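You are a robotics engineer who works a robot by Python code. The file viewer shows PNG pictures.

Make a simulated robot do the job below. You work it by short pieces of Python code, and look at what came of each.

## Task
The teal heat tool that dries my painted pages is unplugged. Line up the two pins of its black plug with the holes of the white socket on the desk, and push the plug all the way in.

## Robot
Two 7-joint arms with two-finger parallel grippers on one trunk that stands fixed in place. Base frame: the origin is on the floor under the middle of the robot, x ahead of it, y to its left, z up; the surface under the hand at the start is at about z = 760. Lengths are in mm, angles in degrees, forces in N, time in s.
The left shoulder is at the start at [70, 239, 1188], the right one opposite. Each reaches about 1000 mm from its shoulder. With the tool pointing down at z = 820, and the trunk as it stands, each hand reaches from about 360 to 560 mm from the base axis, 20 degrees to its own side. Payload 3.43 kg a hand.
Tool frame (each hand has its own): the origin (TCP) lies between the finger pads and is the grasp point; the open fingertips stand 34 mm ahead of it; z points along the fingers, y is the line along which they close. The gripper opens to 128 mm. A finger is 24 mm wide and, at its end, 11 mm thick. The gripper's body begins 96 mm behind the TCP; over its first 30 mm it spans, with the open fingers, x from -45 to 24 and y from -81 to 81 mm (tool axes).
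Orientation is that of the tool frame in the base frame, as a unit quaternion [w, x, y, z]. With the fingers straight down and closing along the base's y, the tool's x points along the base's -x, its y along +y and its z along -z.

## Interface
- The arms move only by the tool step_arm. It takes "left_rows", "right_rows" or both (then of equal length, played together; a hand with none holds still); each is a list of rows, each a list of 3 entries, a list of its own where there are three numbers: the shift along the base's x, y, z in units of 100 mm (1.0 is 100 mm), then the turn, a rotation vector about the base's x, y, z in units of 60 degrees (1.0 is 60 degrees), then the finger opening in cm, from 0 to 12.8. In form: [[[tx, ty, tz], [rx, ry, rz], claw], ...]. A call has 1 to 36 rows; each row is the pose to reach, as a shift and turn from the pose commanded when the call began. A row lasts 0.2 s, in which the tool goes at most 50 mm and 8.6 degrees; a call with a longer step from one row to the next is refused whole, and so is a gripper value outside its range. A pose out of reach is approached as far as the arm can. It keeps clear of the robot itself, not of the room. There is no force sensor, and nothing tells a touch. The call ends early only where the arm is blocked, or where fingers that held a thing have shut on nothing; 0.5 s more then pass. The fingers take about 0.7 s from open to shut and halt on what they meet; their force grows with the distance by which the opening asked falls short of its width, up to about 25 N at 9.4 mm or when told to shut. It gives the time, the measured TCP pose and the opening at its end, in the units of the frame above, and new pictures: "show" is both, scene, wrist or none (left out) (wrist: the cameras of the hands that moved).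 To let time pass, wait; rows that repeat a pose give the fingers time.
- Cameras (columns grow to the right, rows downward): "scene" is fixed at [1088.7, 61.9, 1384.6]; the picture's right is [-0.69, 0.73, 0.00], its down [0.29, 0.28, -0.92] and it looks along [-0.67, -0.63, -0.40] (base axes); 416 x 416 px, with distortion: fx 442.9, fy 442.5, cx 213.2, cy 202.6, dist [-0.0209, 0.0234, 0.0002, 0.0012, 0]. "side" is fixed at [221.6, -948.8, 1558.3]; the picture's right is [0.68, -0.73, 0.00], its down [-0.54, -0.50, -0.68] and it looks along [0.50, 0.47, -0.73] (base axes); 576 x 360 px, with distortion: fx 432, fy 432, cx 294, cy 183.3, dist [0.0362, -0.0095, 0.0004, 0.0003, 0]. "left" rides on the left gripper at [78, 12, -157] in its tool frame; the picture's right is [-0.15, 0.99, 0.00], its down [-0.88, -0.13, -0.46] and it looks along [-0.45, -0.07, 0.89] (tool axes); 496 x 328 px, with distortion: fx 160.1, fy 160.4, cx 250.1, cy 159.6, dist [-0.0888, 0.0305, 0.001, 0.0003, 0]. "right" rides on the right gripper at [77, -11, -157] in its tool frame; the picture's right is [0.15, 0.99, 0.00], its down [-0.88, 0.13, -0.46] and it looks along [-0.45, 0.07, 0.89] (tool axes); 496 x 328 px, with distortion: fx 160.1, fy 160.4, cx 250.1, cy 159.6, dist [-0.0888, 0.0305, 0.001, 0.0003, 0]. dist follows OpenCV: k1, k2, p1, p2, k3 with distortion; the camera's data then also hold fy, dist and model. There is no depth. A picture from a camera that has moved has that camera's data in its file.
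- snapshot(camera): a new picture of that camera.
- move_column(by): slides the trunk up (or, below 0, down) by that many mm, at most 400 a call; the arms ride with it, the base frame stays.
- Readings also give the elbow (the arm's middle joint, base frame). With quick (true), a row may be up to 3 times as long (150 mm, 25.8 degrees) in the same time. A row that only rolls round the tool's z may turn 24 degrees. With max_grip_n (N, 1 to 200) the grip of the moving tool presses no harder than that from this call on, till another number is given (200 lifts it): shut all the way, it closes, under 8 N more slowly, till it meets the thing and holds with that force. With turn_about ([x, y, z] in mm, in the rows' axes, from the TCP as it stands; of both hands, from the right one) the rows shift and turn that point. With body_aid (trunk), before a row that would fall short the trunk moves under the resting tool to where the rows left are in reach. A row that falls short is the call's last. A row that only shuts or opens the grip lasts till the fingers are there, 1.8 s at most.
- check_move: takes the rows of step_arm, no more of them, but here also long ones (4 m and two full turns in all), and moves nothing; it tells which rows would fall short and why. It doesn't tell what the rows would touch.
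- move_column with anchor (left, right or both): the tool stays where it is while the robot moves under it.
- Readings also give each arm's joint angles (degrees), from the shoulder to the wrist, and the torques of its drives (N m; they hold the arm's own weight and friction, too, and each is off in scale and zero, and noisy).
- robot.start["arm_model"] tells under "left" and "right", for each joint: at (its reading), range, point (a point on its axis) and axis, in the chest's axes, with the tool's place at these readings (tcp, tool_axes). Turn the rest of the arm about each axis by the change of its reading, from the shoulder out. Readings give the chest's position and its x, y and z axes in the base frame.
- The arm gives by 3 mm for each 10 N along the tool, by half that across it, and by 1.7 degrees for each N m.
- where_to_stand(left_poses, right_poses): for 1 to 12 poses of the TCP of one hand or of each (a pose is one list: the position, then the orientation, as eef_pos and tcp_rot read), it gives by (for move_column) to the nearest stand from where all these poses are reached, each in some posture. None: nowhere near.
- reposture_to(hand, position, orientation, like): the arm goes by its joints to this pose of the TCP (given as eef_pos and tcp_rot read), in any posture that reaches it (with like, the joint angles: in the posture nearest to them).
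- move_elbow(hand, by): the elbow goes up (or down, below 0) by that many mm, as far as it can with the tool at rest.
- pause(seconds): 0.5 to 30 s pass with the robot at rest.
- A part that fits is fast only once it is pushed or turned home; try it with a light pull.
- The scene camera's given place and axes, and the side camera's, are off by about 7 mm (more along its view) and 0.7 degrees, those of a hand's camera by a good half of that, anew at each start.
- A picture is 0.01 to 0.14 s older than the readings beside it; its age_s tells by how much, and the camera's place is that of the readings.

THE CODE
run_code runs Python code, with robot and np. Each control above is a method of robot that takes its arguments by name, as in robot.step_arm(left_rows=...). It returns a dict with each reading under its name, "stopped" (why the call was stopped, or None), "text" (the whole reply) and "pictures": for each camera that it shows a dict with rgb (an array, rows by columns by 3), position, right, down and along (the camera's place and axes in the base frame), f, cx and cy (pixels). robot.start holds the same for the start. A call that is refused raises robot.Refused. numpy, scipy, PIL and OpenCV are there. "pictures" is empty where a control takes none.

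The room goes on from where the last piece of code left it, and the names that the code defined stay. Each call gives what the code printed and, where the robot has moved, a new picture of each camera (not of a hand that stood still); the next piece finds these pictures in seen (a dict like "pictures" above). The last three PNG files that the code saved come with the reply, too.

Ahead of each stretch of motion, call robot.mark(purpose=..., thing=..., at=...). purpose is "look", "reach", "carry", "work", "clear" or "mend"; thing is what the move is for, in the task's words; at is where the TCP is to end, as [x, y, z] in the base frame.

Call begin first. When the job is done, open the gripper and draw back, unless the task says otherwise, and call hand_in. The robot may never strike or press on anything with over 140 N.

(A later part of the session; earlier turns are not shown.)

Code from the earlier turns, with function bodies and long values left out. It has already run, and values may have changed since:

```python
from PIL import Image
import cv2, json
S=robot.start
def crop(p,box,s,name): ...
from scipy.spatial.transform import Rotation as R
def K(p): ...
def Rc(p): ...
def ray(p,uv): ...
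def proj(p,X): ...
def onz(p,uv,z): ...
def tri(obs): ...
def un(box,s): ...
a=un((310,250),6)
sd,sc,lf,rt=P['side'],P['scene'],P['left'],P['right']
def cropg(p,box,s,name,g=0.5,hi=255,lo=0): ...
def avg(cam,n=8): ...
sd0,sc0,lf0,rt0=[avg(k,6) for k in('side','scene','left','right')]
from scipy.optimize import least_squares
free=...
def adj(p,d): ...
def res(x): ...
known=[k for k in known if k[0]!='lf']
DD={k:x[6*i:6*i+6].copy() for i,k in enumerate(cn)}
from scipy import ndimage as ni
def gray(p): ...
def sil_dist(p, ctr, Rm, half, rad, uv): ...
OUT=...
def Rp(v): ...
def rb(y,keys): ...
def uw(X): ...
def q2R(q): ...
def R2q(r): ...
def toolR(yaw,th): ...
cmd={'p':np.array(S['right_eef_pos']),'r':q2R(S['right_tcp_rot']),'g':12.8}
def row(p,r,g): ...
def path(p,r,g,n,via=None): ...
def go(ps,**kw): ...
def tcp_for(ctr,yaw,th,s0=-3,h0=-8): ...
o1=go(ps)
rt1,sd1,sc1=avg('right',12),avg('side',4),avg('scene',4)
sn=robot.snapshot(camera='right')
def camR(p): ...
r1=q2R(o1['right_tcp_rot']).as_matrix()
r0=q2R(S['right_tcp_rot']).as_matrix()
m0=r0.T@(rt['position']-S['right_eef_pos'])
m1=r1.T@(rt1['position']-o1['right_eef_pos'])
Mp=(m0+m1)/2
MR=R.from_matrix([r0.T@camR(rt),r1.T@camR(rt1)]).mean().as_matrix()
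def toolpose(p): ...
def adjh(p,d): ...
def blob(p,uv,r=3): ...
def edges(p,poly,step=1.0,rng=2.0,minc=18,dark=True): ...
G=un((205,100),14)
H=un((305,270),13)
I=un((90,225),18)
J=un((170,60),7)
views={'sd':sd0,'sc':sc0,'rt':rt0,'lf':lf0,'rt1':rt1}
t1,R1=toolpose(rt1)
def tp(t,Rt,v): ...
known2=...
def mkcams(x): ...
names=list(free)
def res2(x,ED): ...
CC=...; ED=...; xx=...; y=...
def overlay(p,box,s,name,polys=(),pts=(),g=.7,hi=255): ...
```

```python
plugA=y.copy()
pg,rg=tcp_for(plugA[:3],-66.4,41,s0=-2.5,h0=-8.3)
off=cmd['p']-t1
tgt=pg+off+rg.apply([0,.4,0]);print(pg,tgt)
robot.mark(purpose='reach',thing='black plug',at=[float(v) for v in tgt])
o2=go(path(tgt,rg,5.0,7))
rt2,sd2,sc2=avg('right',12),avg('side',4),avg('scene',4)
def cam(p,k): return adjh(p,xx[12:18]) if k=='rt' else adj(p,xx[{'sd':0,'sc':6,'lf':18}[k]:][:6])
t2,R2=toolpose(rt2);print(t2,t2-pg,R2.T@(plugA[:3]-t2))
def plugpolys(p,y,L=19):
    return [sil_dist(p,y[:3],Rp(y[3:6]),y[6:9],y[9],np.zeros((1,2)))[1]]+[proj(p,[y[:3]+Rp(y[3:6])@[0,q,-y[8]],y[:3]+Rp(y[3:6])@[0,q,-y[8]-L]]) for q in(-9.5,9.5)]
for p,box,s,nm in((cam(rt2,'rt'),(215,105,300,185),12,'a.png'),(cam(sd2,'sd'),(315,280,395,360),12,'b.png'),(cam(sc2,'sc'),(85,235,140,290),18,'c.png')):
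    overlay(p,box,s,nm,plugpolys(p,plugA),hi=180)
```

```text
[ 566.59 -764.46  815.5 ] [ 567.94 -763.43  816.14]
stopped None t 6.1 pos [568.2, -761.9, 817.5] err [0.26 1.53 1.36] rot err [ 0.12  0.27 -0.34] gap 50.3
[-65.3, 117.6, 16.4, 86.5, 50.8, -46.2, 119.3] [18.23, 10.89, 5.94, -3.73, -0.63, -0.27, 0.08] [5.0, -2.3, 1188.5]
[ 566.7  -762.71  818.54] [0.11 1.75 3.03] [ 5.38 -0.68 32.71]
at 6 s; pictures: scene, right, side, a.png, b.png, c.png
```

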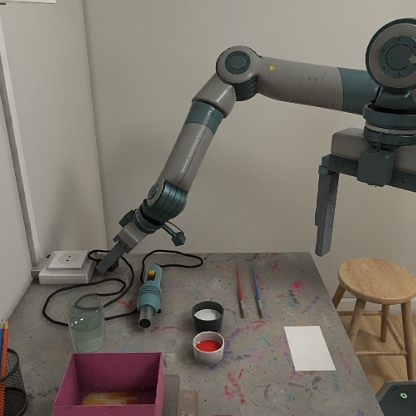

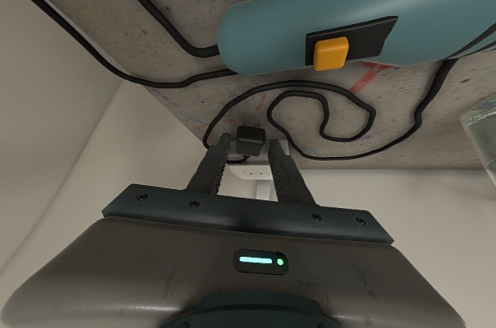

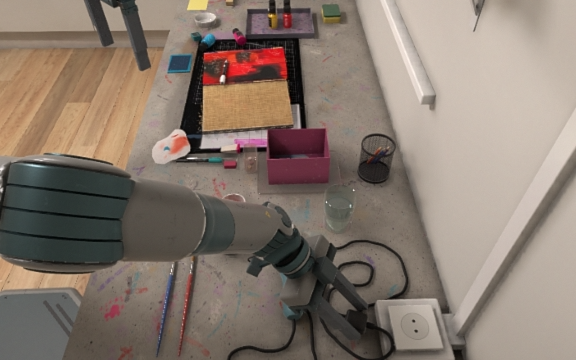

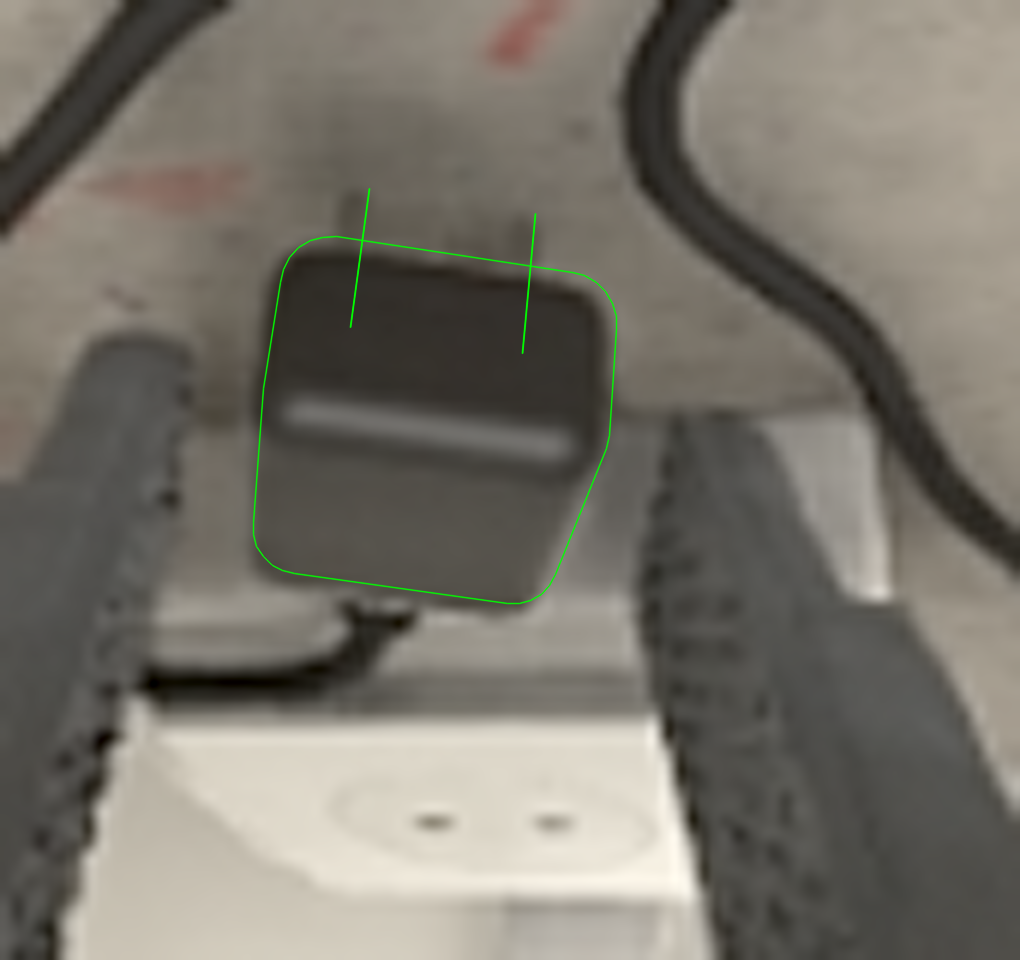

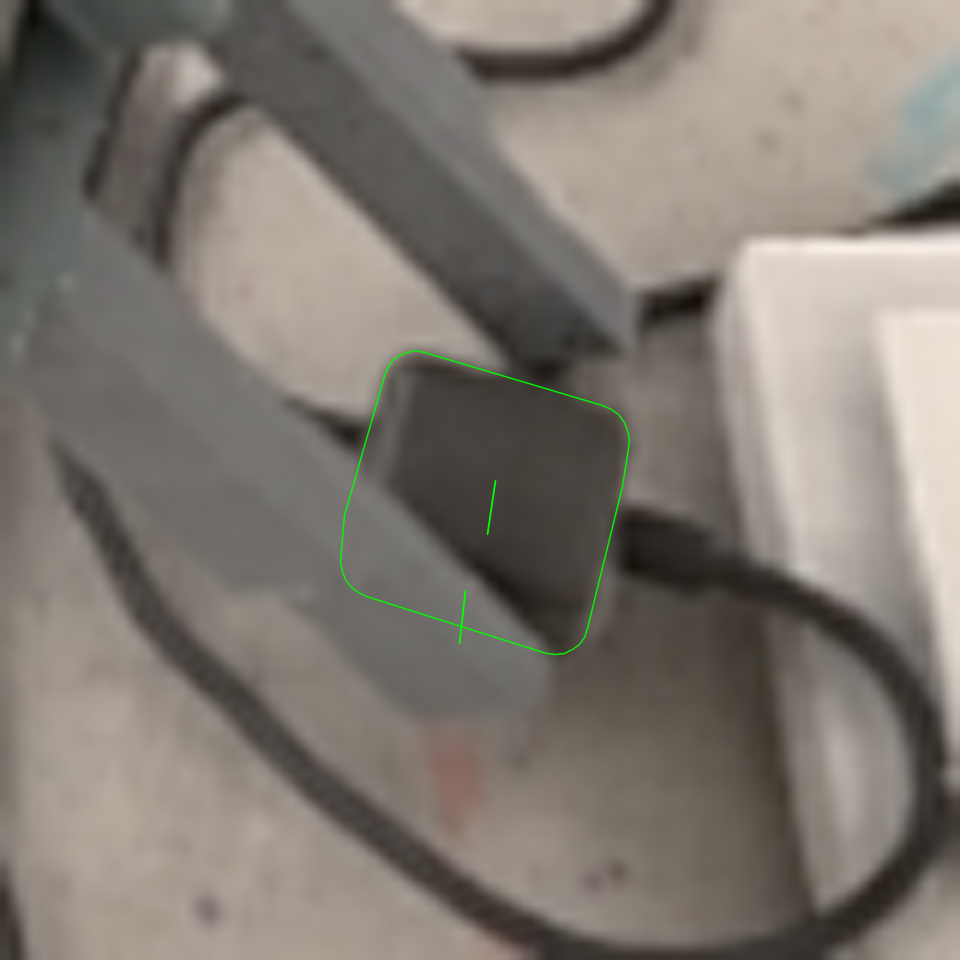

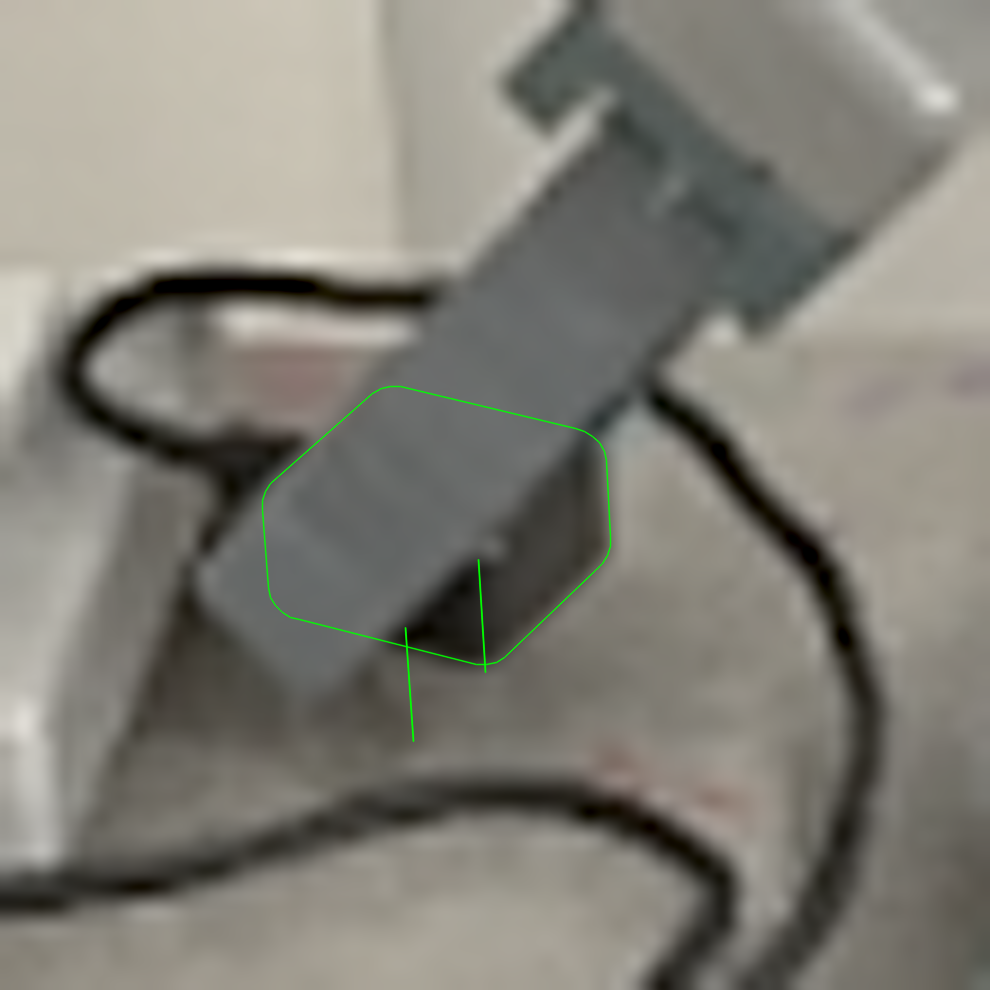

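```python
tgt=cmd['p']+rg.apply([0,0,1.3])
robot.mark(purpose='reach',thing='black plug',at=[float(v) for v in tgt])
o3=go([(tgt,rg,4.2),(tgt,rg,3.4),(tgt,rg,0)])
rt3,sd3,sc3=avg('right',12),avg('side',4),avg('scene',4)
t3,R3=toolpose(rt3);print(t3,R3.T@(plugA[:3]-t3))
for p,box,s,nm in((cam(rt3,'rt'),(215,105,300,185),12,'a.png'),(cam(sd3,'sd'),(315,280,395,360),12,'b.png'),(cam(sc3,'sc'),(85,235,140,290),18,'c.png')):
    overlay(p,box,s,nm,plugpolys(p,plugA),hi=180)
```

```text
stopped None t 7.2 pos [568.5, -762.7, 816.5] err [0.22 1.51 1.34] rot err [ 0.06  0.18 -0.32] gap 35.0
[-65.7, 117.8, 16.6, 86.2, 50.8, -46.1, 119.4] [17.43, 10.21, 5.77, -3.54, -0.35, 0.04, 0.06] [4.6, -1.9, 1188.5]
[ 567.46 -763.09  816.78] [ 4.81 -1.18 30.94]
at 7 s; pictures: scene, right, side, a.png, b.png, c.png
```

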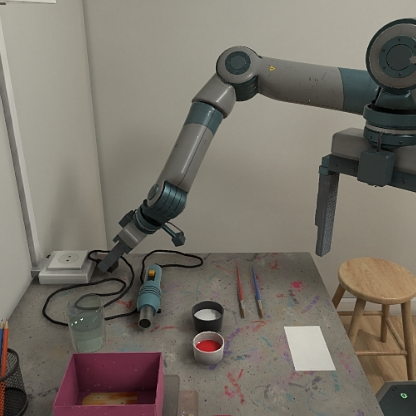

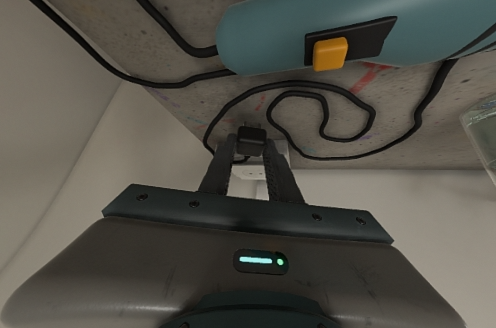

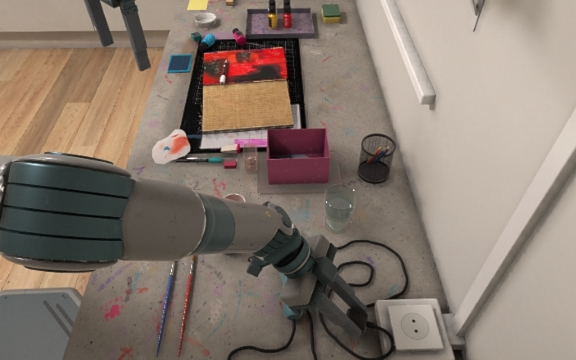

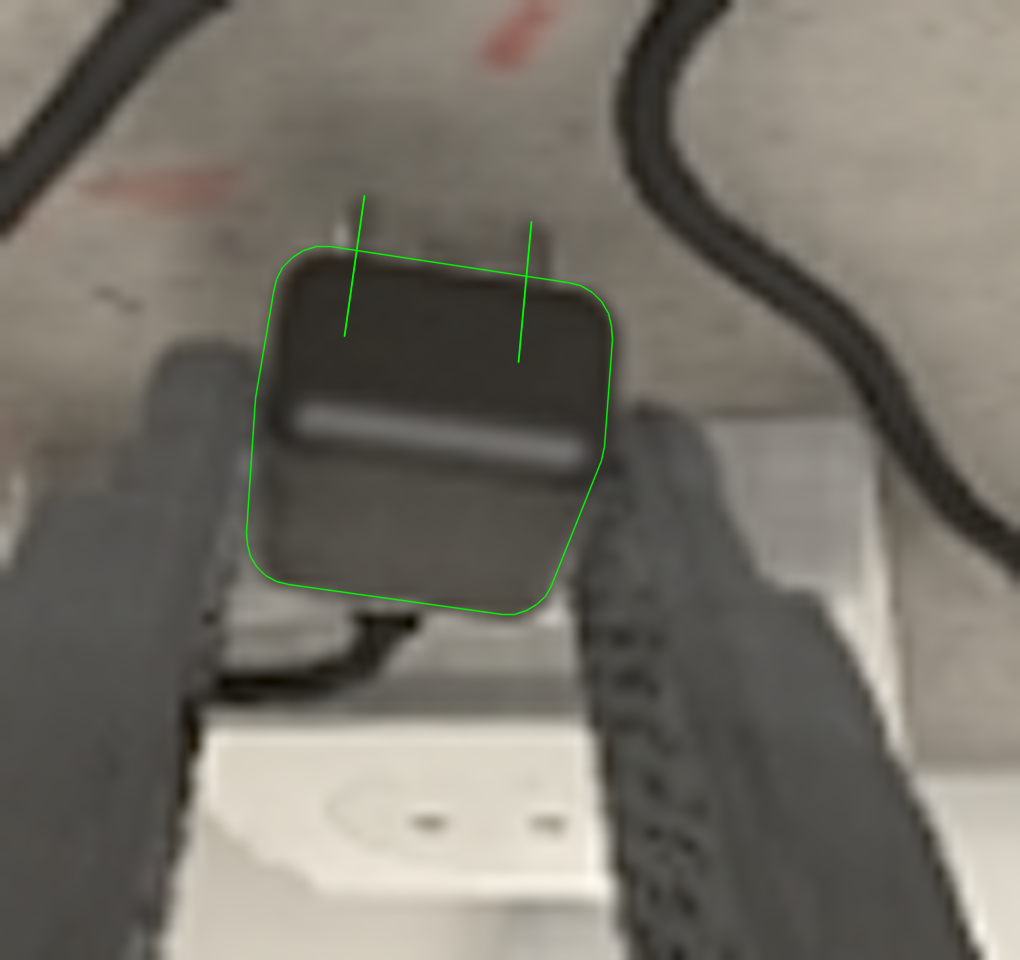

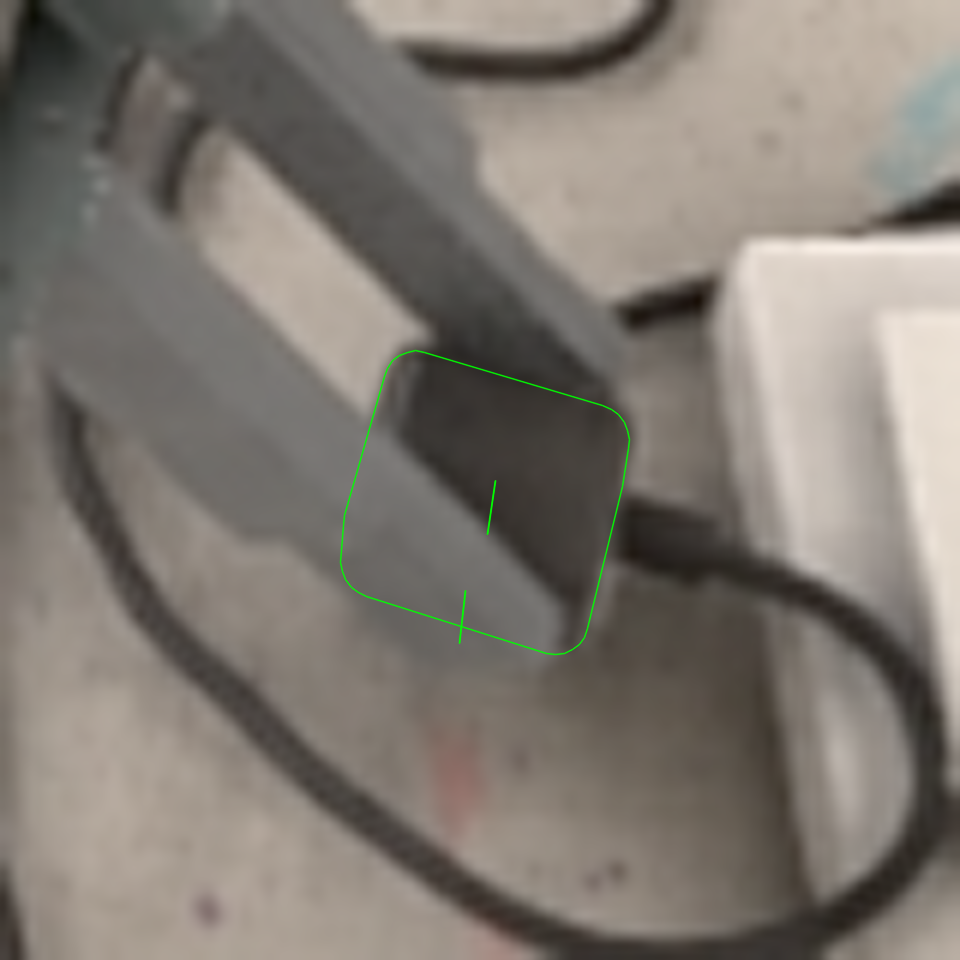

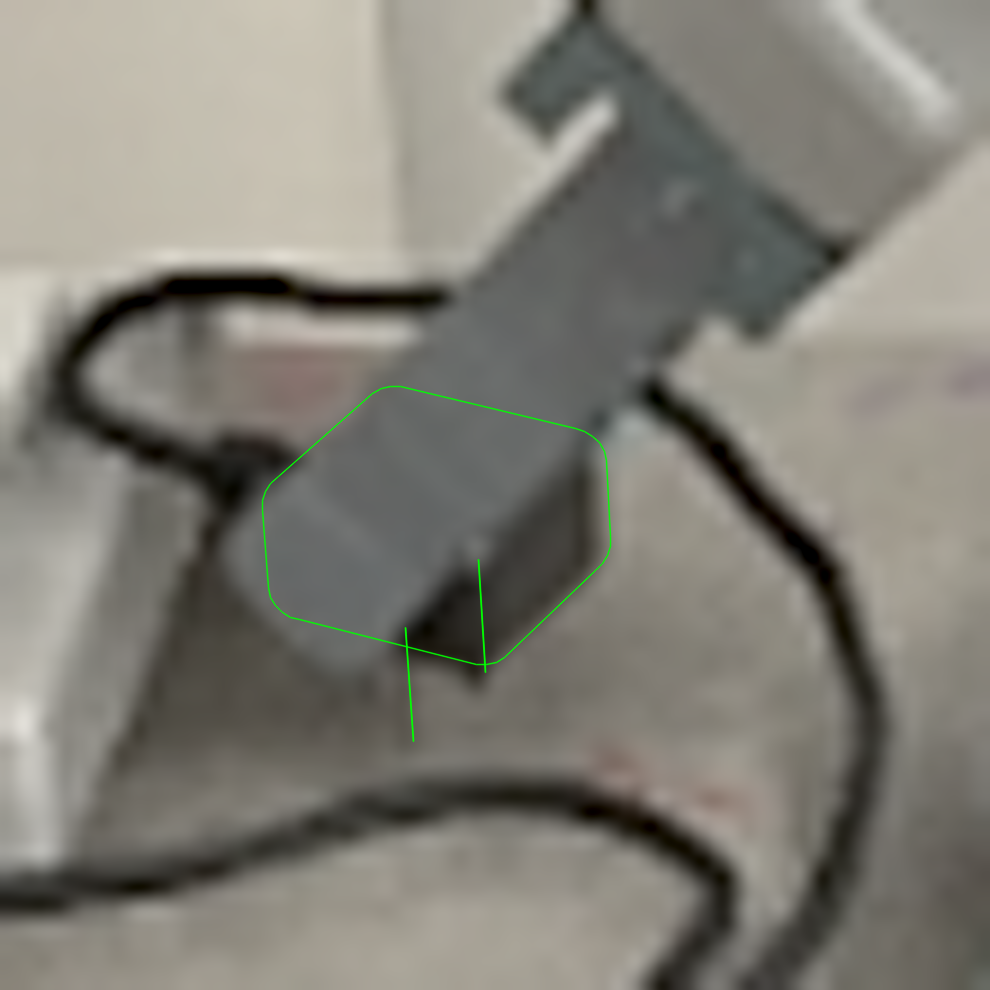

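```python
h1,h2=xx[24:27].copy(),xx[27:30].copy();sock=(h1+h2)/2
PT={n:xx[24+3*j:27+3*j] for j,n in enumerate(names)}
ang=lambda v:np.degrees(np.arctan2(v[1],v[0]))
print(ang(h1-h2),ang(PT['c1']-PT['c4']),ang(PT['c2']-PT['c3']),ang(PT['c2']-PT['c1']),ang(PT['c3']-PT['c4']))
pin_t=np.array([4.5,0,31.]);rs=toolR(-44.8,38.7)
tgt=sock+[0,0,10+19+11.3]-rs.apply(pin_t)+[.7,-.8,-1]
ps=path(tgt,rs,0,12,via=[cmd['p']+[0,0,65],tgt+[-20,28,18]])
for q in ps: print(uw(q[0]+q[1].apply(pin_t))-[0,0,30.3])
print(robot.check_move(right_rows=[row(*q) for q in ps])['text'])
robot.mark(purpose='carry',thing='black plug',at=[float(v) for v in tgt])
o4=go(ps)
rt4,sd4,sc4,lf4=avg('right',16),avg('side',4),avg('scene',4),avg('left',8)
t4,R4=toolpose(rt4);pl=plugA.copy();pl[:3]=t4+R4@pin_t;pl[3:6]=[-45,0,0];print(pl[:3]-sock)
BX={'rt':((215,90,295,170),13),'sd':((375,275,465,350),12),'sc':((40,215,105,275),16)}
for k,p,nm in(('rt',rt4,'a.png'),('sd',sd4,'b.png'),('sc',sc4,'c.png')):
    p=cam(p,k);overlay(p,*BX[k],nm,plugpolys(p,pl),proj(p,[h1,h2]),hi=220)
```

```text
44.9782695530482 44.27213834637429 45.93950393031515 -45.41814086561738 -45.16456579694331
[-144.63  958.09  762.26]
[-144.55  959.19  771.89]
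[-144.92  962.92  784.47]
[-146.11  970.6   797.04]
[-148.2   982.55  807.36]
[-150.98  997.86  814.12]
[-154.01 1014.69  817.07]
[-156.83 1030.88  816.77]
[-159.03 1044.55  814.36]
[-160.48 1054.56  811.19]
[-161.23 1060.56  808.55]
[-161.46 1062.59  807.5 ]
every row is in reach
stopped None t 10.7 pos [626.3, -855.3, 865.4] err [ 0.37 -0.95  0.59] rot err [ 0.08  0.27 -0.18] gap 35.0
[-65.1, 118.6, 11.6, 62.3, 93.2, -18.9, 56.9] [20.13, 11.43, 4.24, -6.52, -0.47, 0.33, 0.0] [5.2, -2.6, 1188.5]
[-1.67 -2.49 39.39]
at 11 s; pictures: scene, right, side, a.png, b.png, c.png
```

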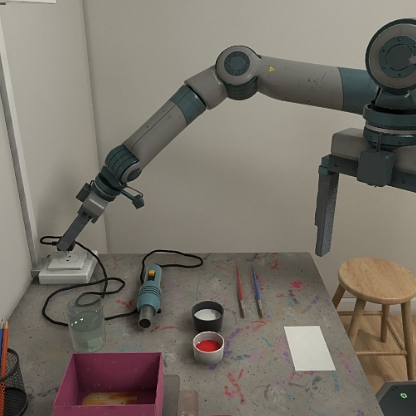

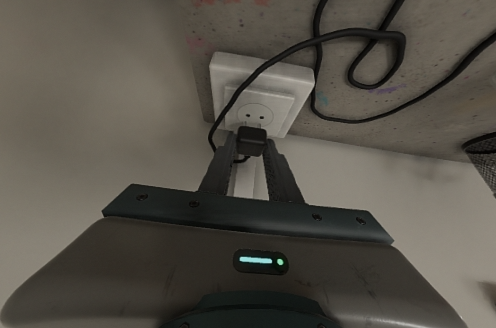

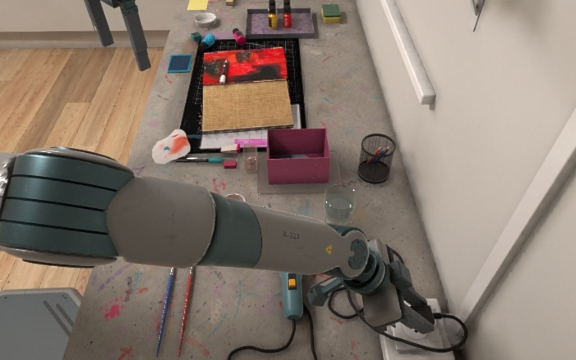

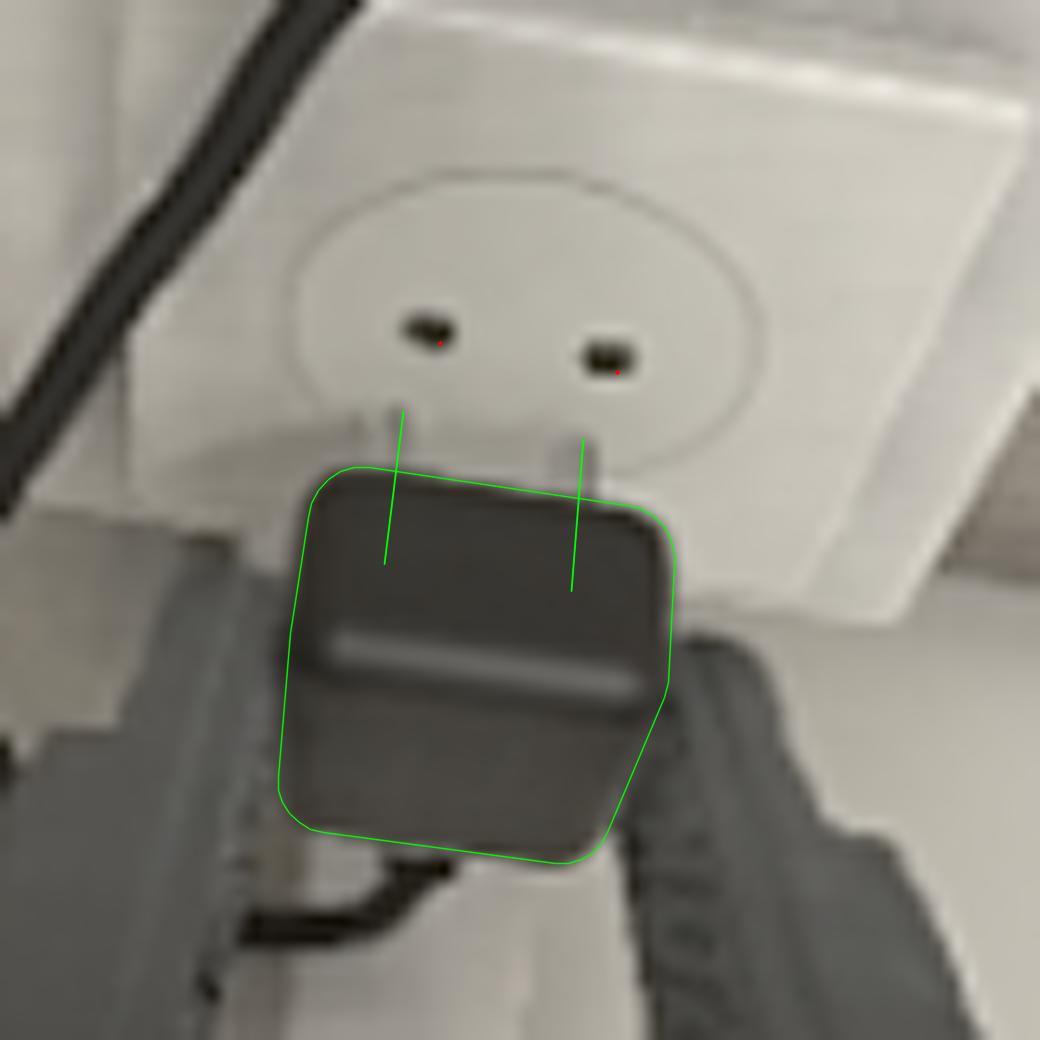

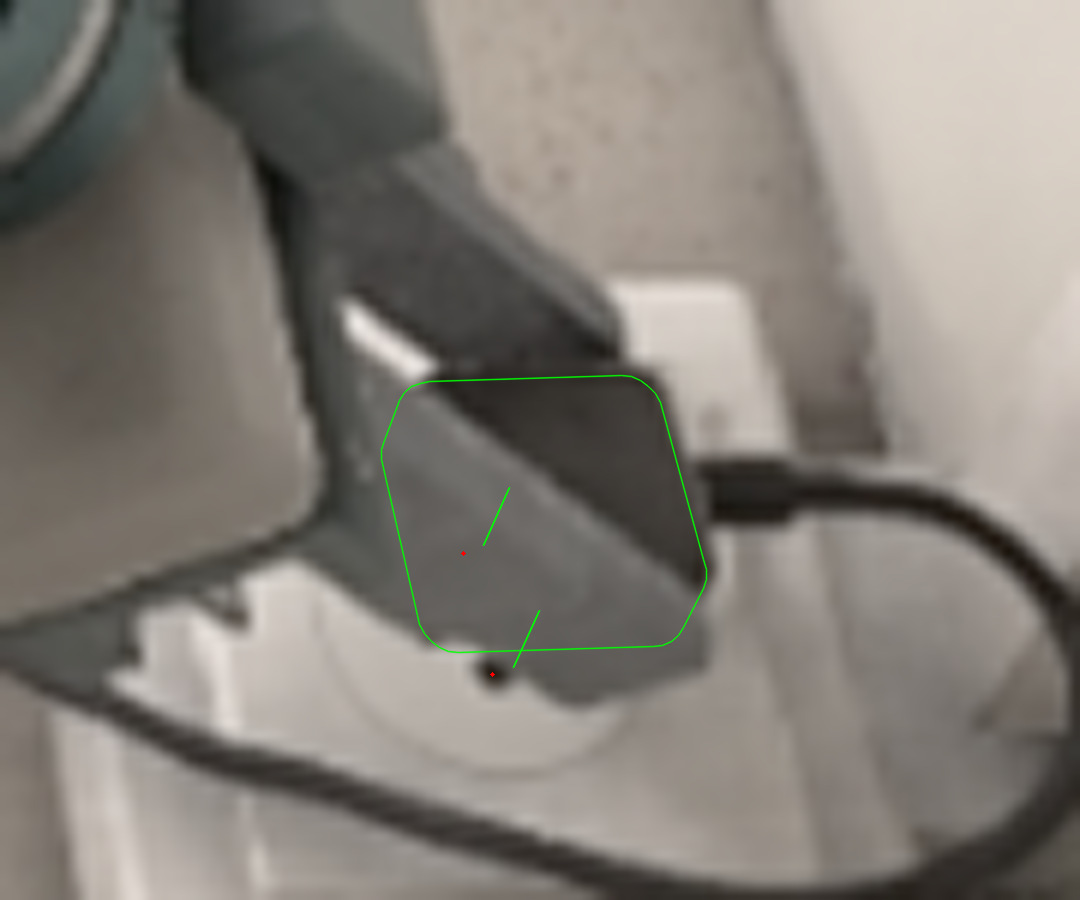

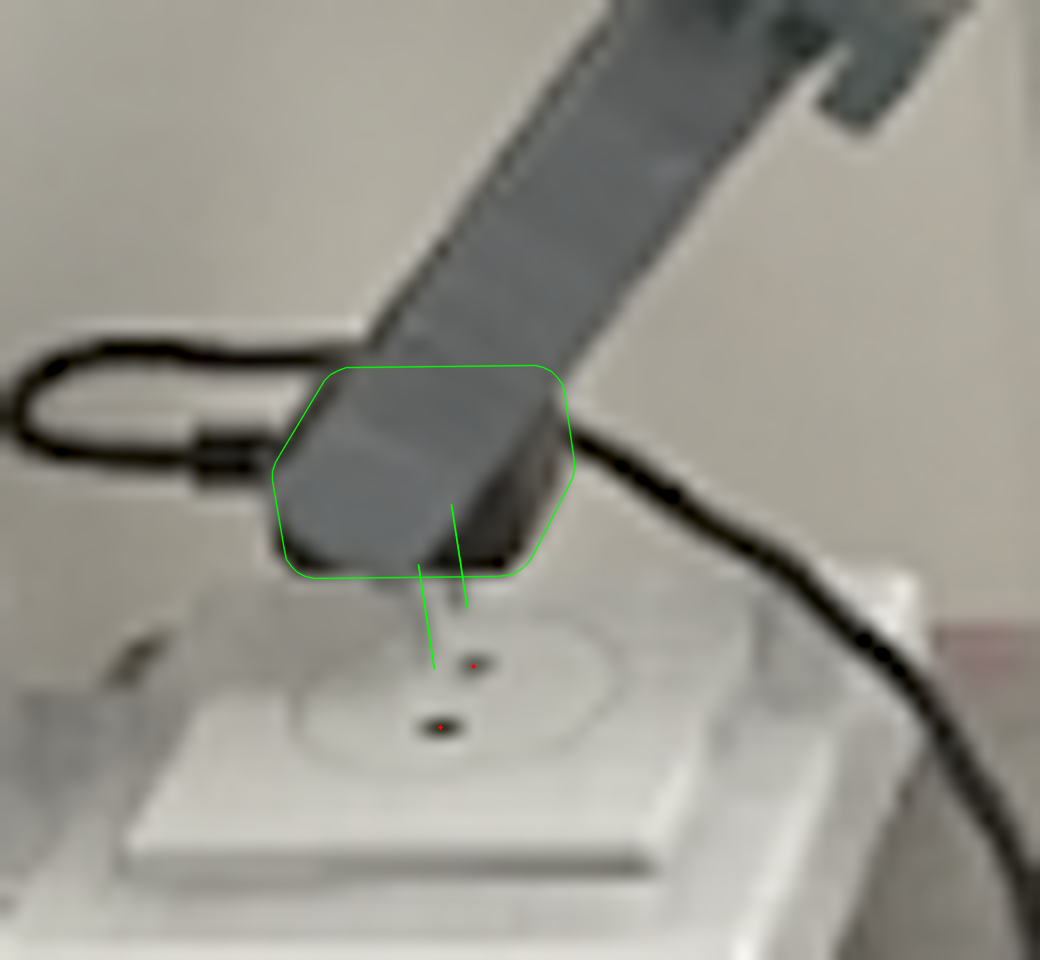

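```python
sc4=avg('scene',12);lf4=avg('left',16)
cropg(rt4,(235,105,275,135),28,'a.png',1,190,80);cropg(sc4,(52,238,82,266),34,'b.png',1,175,90);cropg(lf4,(0,125,55,180),18,'c.png',.8,170,10)
g=gray(sc4);print(np.arange(60,73));
for v in range(248,263):print(v,g[v,60:73].round().astype(int))
g=gray(rt4);print(np.arange(240,266))
for v in range(118,130):print(v,' '.join('%3d'%q for q in g[v,240:266]))
```

```text
[60 61 62 63 64 65 66 67 68 69 70 71 72]
248 [62 61 61 62 62 62 65 51 22 17 19 20 20]
249 [53 59 58 61 63 64 57 18 14 15 15 13 33]
250 [ 25  46  56  55  59  60  34  17  13  15  14  22 117]
251 [ 96  96  97  68  61  72 100  95  67 109 129 134 133]
252 [ 94  95  97  95  89  83  96 108  68 113 130 127 126]
253 [ 93  95  94  92  93  87  84 118 106 116 120 120 122]
254 [ 92  93  94  93  92  94  83 121 129 128 128 128 129]
255 [ 90  90  90  93 106 102  92 116 130 125 126 132 132]
256 [ 88  90  97 100 105 108 101 124 104  53  78 127 131]
257 [ 98 101 101 106 111 121 125 129 114 102 125 135 131]
258 [112 112 115 118 120 134 137 136 135 137 136 136 136]
259 [128 129 127 130 131 138 143 129 129 140 137 137 139]
260 [137 137 137 137 137 137  75  19  55 134 140 140 141]
261 [135 139 140 140 142 145 138 135 146 144 142 142 143]
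262 [132 133 139 142 143 145 147 145 143 138 138 141 144]
[240 241 242 243 244 245 246 247 248 249 250 251 252 253 254 255 256 257
 258 259 260 261 262 263 264 265]
118 117 116 116 117 116 117 117 119 120 121 122 123 124 125 126 127 127 127 131 126  46  27  33  77 138 139
119 118 116 116 116 117 118 117 116 116 117 120 121 123 123 122 124 125 126 127 133 134 139 139 139 139 136
120 113 112 113 112 117 115 117 116 115 115 118 120 121 122 123 123 124 124 124 125 129 131 133 134 135 136
121 103 102  98 104 100  82 102 117 114 112 115 115 119 120 121 120 119 119 122 125 126 127 129 131 133 135
122  89  86  78  96  88  69  90 113 109 105 107 109 111 114 114 112 111 114 118 122 126 127 128 129 132 134
123  80  77  74  85  90  73  86 103 102 100 101 102 102 102 103 104 106 108 104 102 111 128 128 129 131 133
124  79  80  80  89  93  77  87 100 102 101 101 101 101 101 102 104 105  99  92  85  82 124 128 129 130 131
125  82  78  76  82  86  77  90  99 102 104 104 102 102 102 103 105 106  95  92  87  74 123 128 127 124 122
126  39  31  29  30  32  32  40  51  60  85  97 101 106 107 107 107 109  96  94  88  76 120 117 120 127 133
127  17  19  20  20  20  20  20  21  21  26  28  30  37  51  66  86  94  90  97  93  83 142 140 140 138 138
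128  18  21  22  23  24  23  23  23  21  21  20  20  20  20  22  24  26  26  34  45  50  97 111 134 145 144
129  21  22  22  23  23  23  24  23  24  23  23  24  23  23  22  21  21  20  20  21  20  23  23  36  79 124
at 11 s; pictures: a.png, b.png, c.png
```

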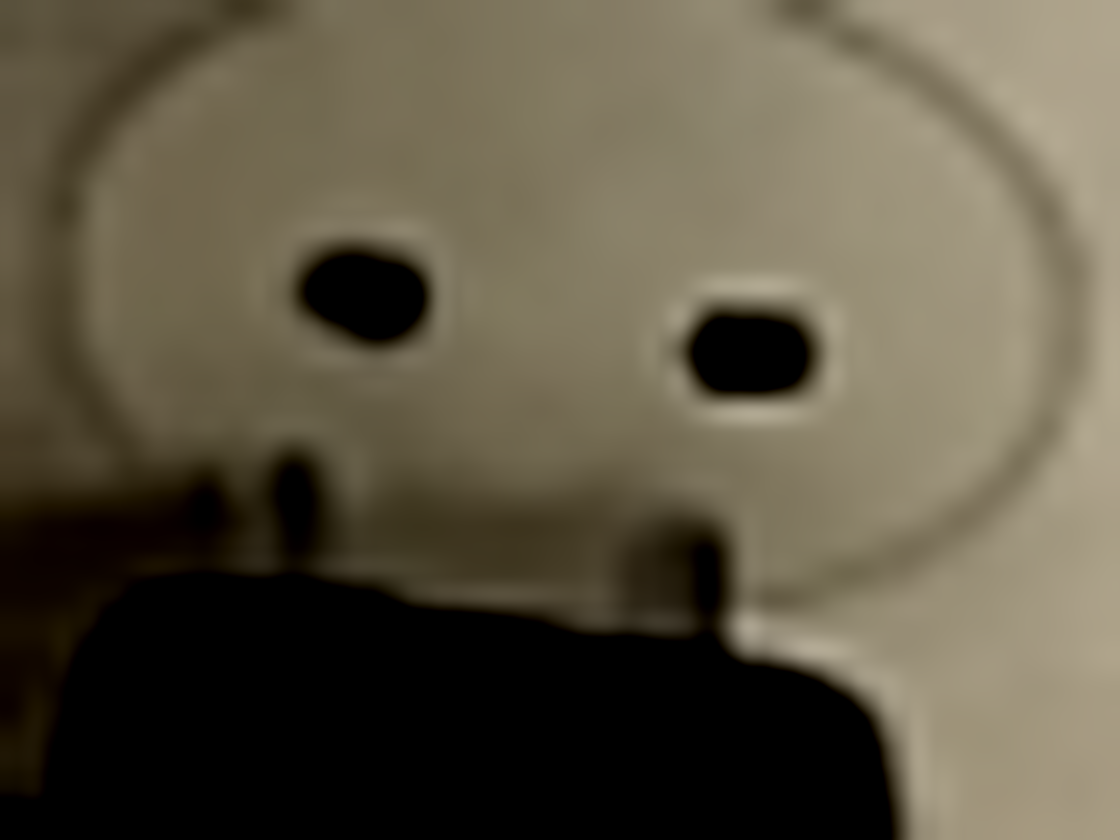

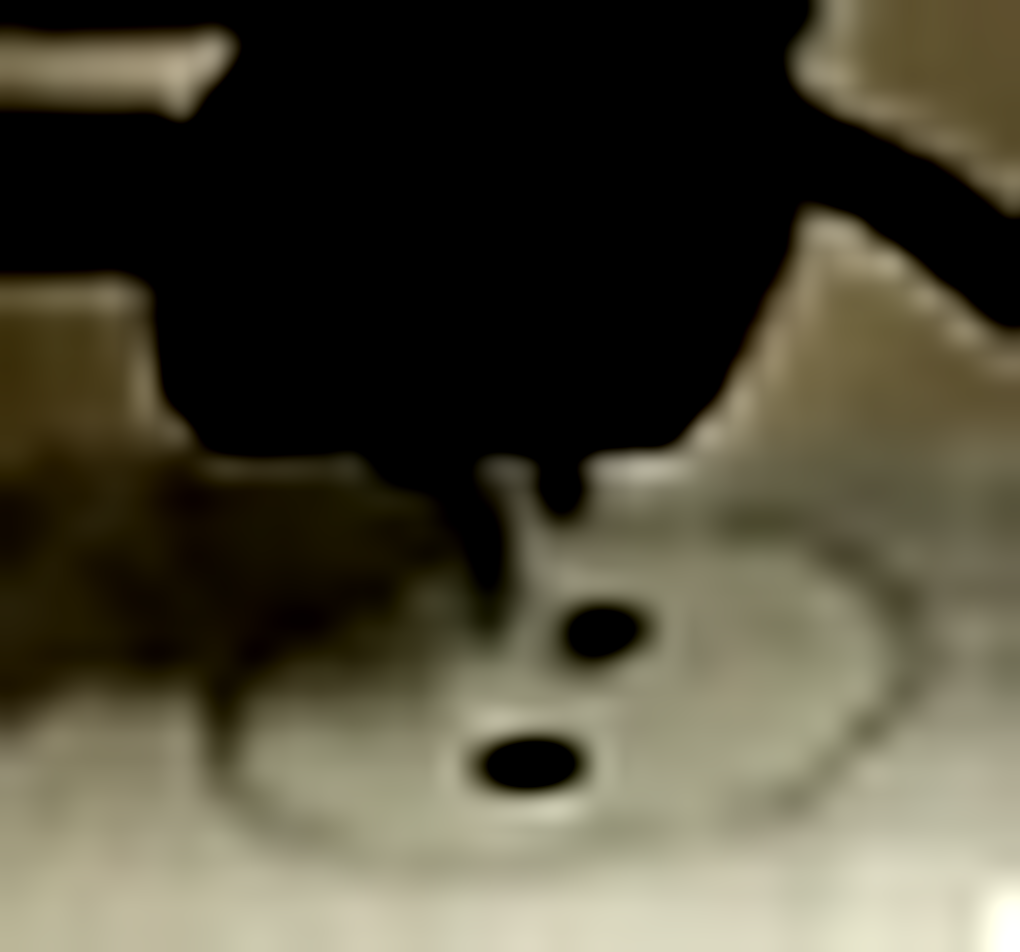

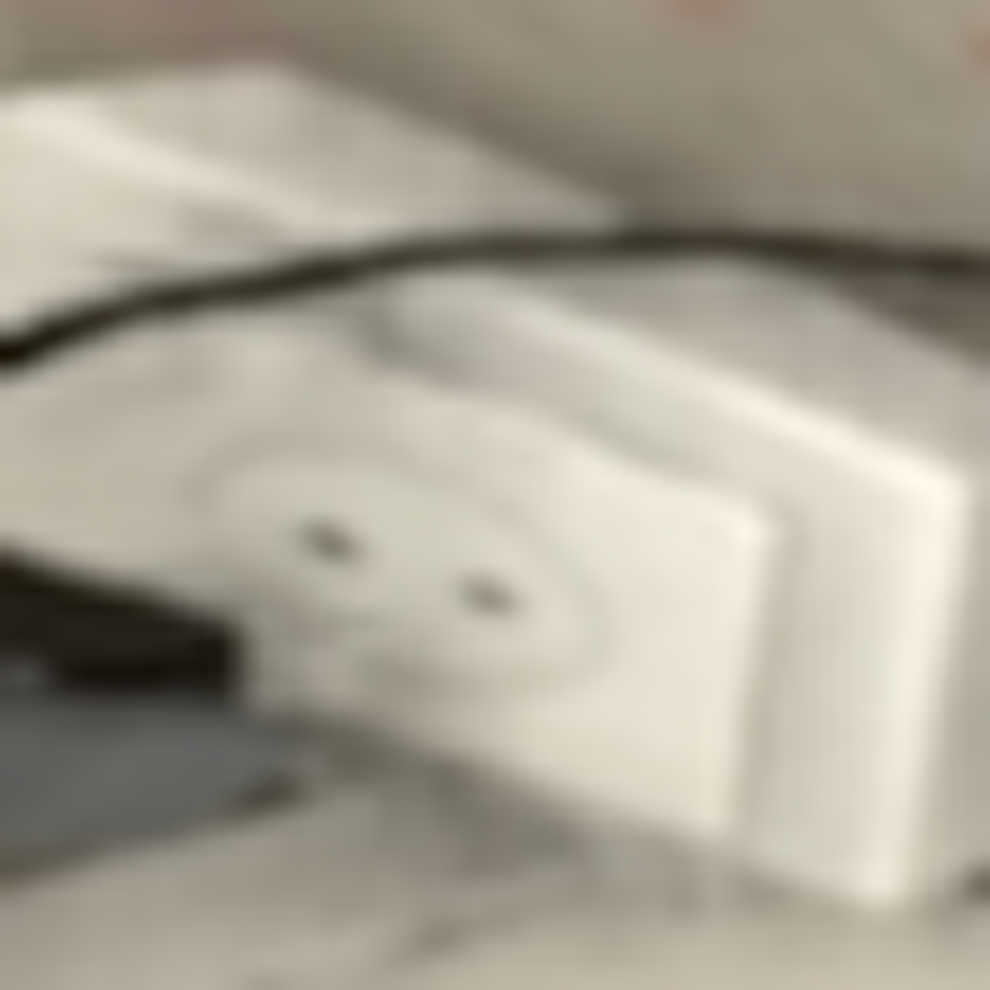

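```python
def anchor(p):
    p=cam(p,'rt');uv=np.array([blob(p,q+[-.8,-1],3) for q in proj(p,[h1,h2])]);uv=np.array([blob(p,q,3) for q in uv])
    o=least_squares(lambda d:np.r_[((proj(adj(p,d),[h1,h2])-uv)/.08).ravel(),d[:3]/1.2,d[3:]/.15],np.zeros(6));print('anchor',o.x,o.fun[:4]*.08,uv);return adj(p,o.x)
V4={'rt':anchor(rt4),'sd':cam(sd4,'sd'),'sc':cam(sc4,'sc')}
print(proj(V4['sc'],[h1,h2])-[free['h1']['sc'],free['h2']['sc']],proj(V4['sd'],[h1,h2])-[free['h1']['sd'],free['h2']['sd']])
yy=pl.copy()
def sel(k,e,y):
    c=proj(V4[k],y[:3])[0];d=e-c
    if k=='rt': return e[(d[:,1]<-8+.13*d[:,0])|((d[:,1]>11+.13*d[:,0])&(np.abs(d[:,0]+3)>4))]
    if k=='sc': return e[((d[:,1]>-1)&(d[:,0]>3))|((d[:,1]>3)&(d[:,0]<-4))]
    if k=='sd': return e[(d[:,0]>7)&(d[:,1]<-5.5)]
for usepins in(0,1):
  for it in range(3):
    ED={k:sel(k,edges(V4[k],plugpolys(V4[k],yy)[0],.7),yy) for k in V4}
    def rr(v):
        y=np.r_[v,plugA[6:]];r=[sil_dist(V4[k],y[:3],Rp(y[3:6]),y[6:9],y[9],ED[k])[0]/.3 for k in V4]
        r.append([(v[3]+45)/.7,v[4]/3,v[5]/.7])
        if usepins:
            for k,obs,s in(('rt',[(243.8,122.5),(258.65,125)],.12),('sc',[(67.85,252),(65.65,254)],.25)):
                for ln,q in zip(plugpolys(V4[k],y)[1:],obs): r.append([(ln[0,0]+(ln[1,0]-ln[0,0])*(q[1]-ln[0,1])/(ln[1,1]-ln[0,1])-q[0])/s])
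        return np.concatenate(r)
    o=least_squares(rr,yy[:6],loss='soft_l1');yy[:6]=o.x
  tip=yy[:3]+Rp(yy[3:6])@[0,0,-yy[8]-19];print(yy,uw(yy[:3]-sock),uw(tip-sock),o.fun[-4:],np.sqrt(np.diag(np.linalg.inv(o.jac.T@o.jac))))
for k,nm in(('rt','a.png'),('sd','b.png'),('sc','c.png')):
    p=V4[k];overlay(p,*BX[k],nm,plugpolys(p,yy)+[proj(p,[h,h+[0,0,10]]) for h in(h1,h2)],ED[k],hi=220)
```

```text
anchor [ 1.17  0.28  0.61  0.01 -0.09  0.02] [-0.02  0.04  0.02 -0.04] [[261.27 117.16]
 [247.59 115.05]]
[[-0.03 -0.03]
 [-0.11  0.  ]] [[-0.03  0.04]
 [-0.1   0.07]]
[ 636.34 -867.52  838.47  -44.68   -1.7     0.68   19.33   17.24   11.46
    5.16] [-2.08  1.86 39.97] [-1.72  2.76  9.53] [-0.18  0.45 -0.57  0.97] [0.15 0.15 0.13 0.5  0.38 0.48]
[ 636.18 -867.57  838.54  -45.23   -1.64   -0.19   19.33   17.24   11.46
    5.16] [-2.23  1.79 40.04] [-2.33  2.66  9.59] [ 9.23  0.35 -0.43 -0.75] [0.14 0.14 0.12 0.42 0.36 0.3 ]
at 11 s; pictures: a.png, b.png, c.png
```

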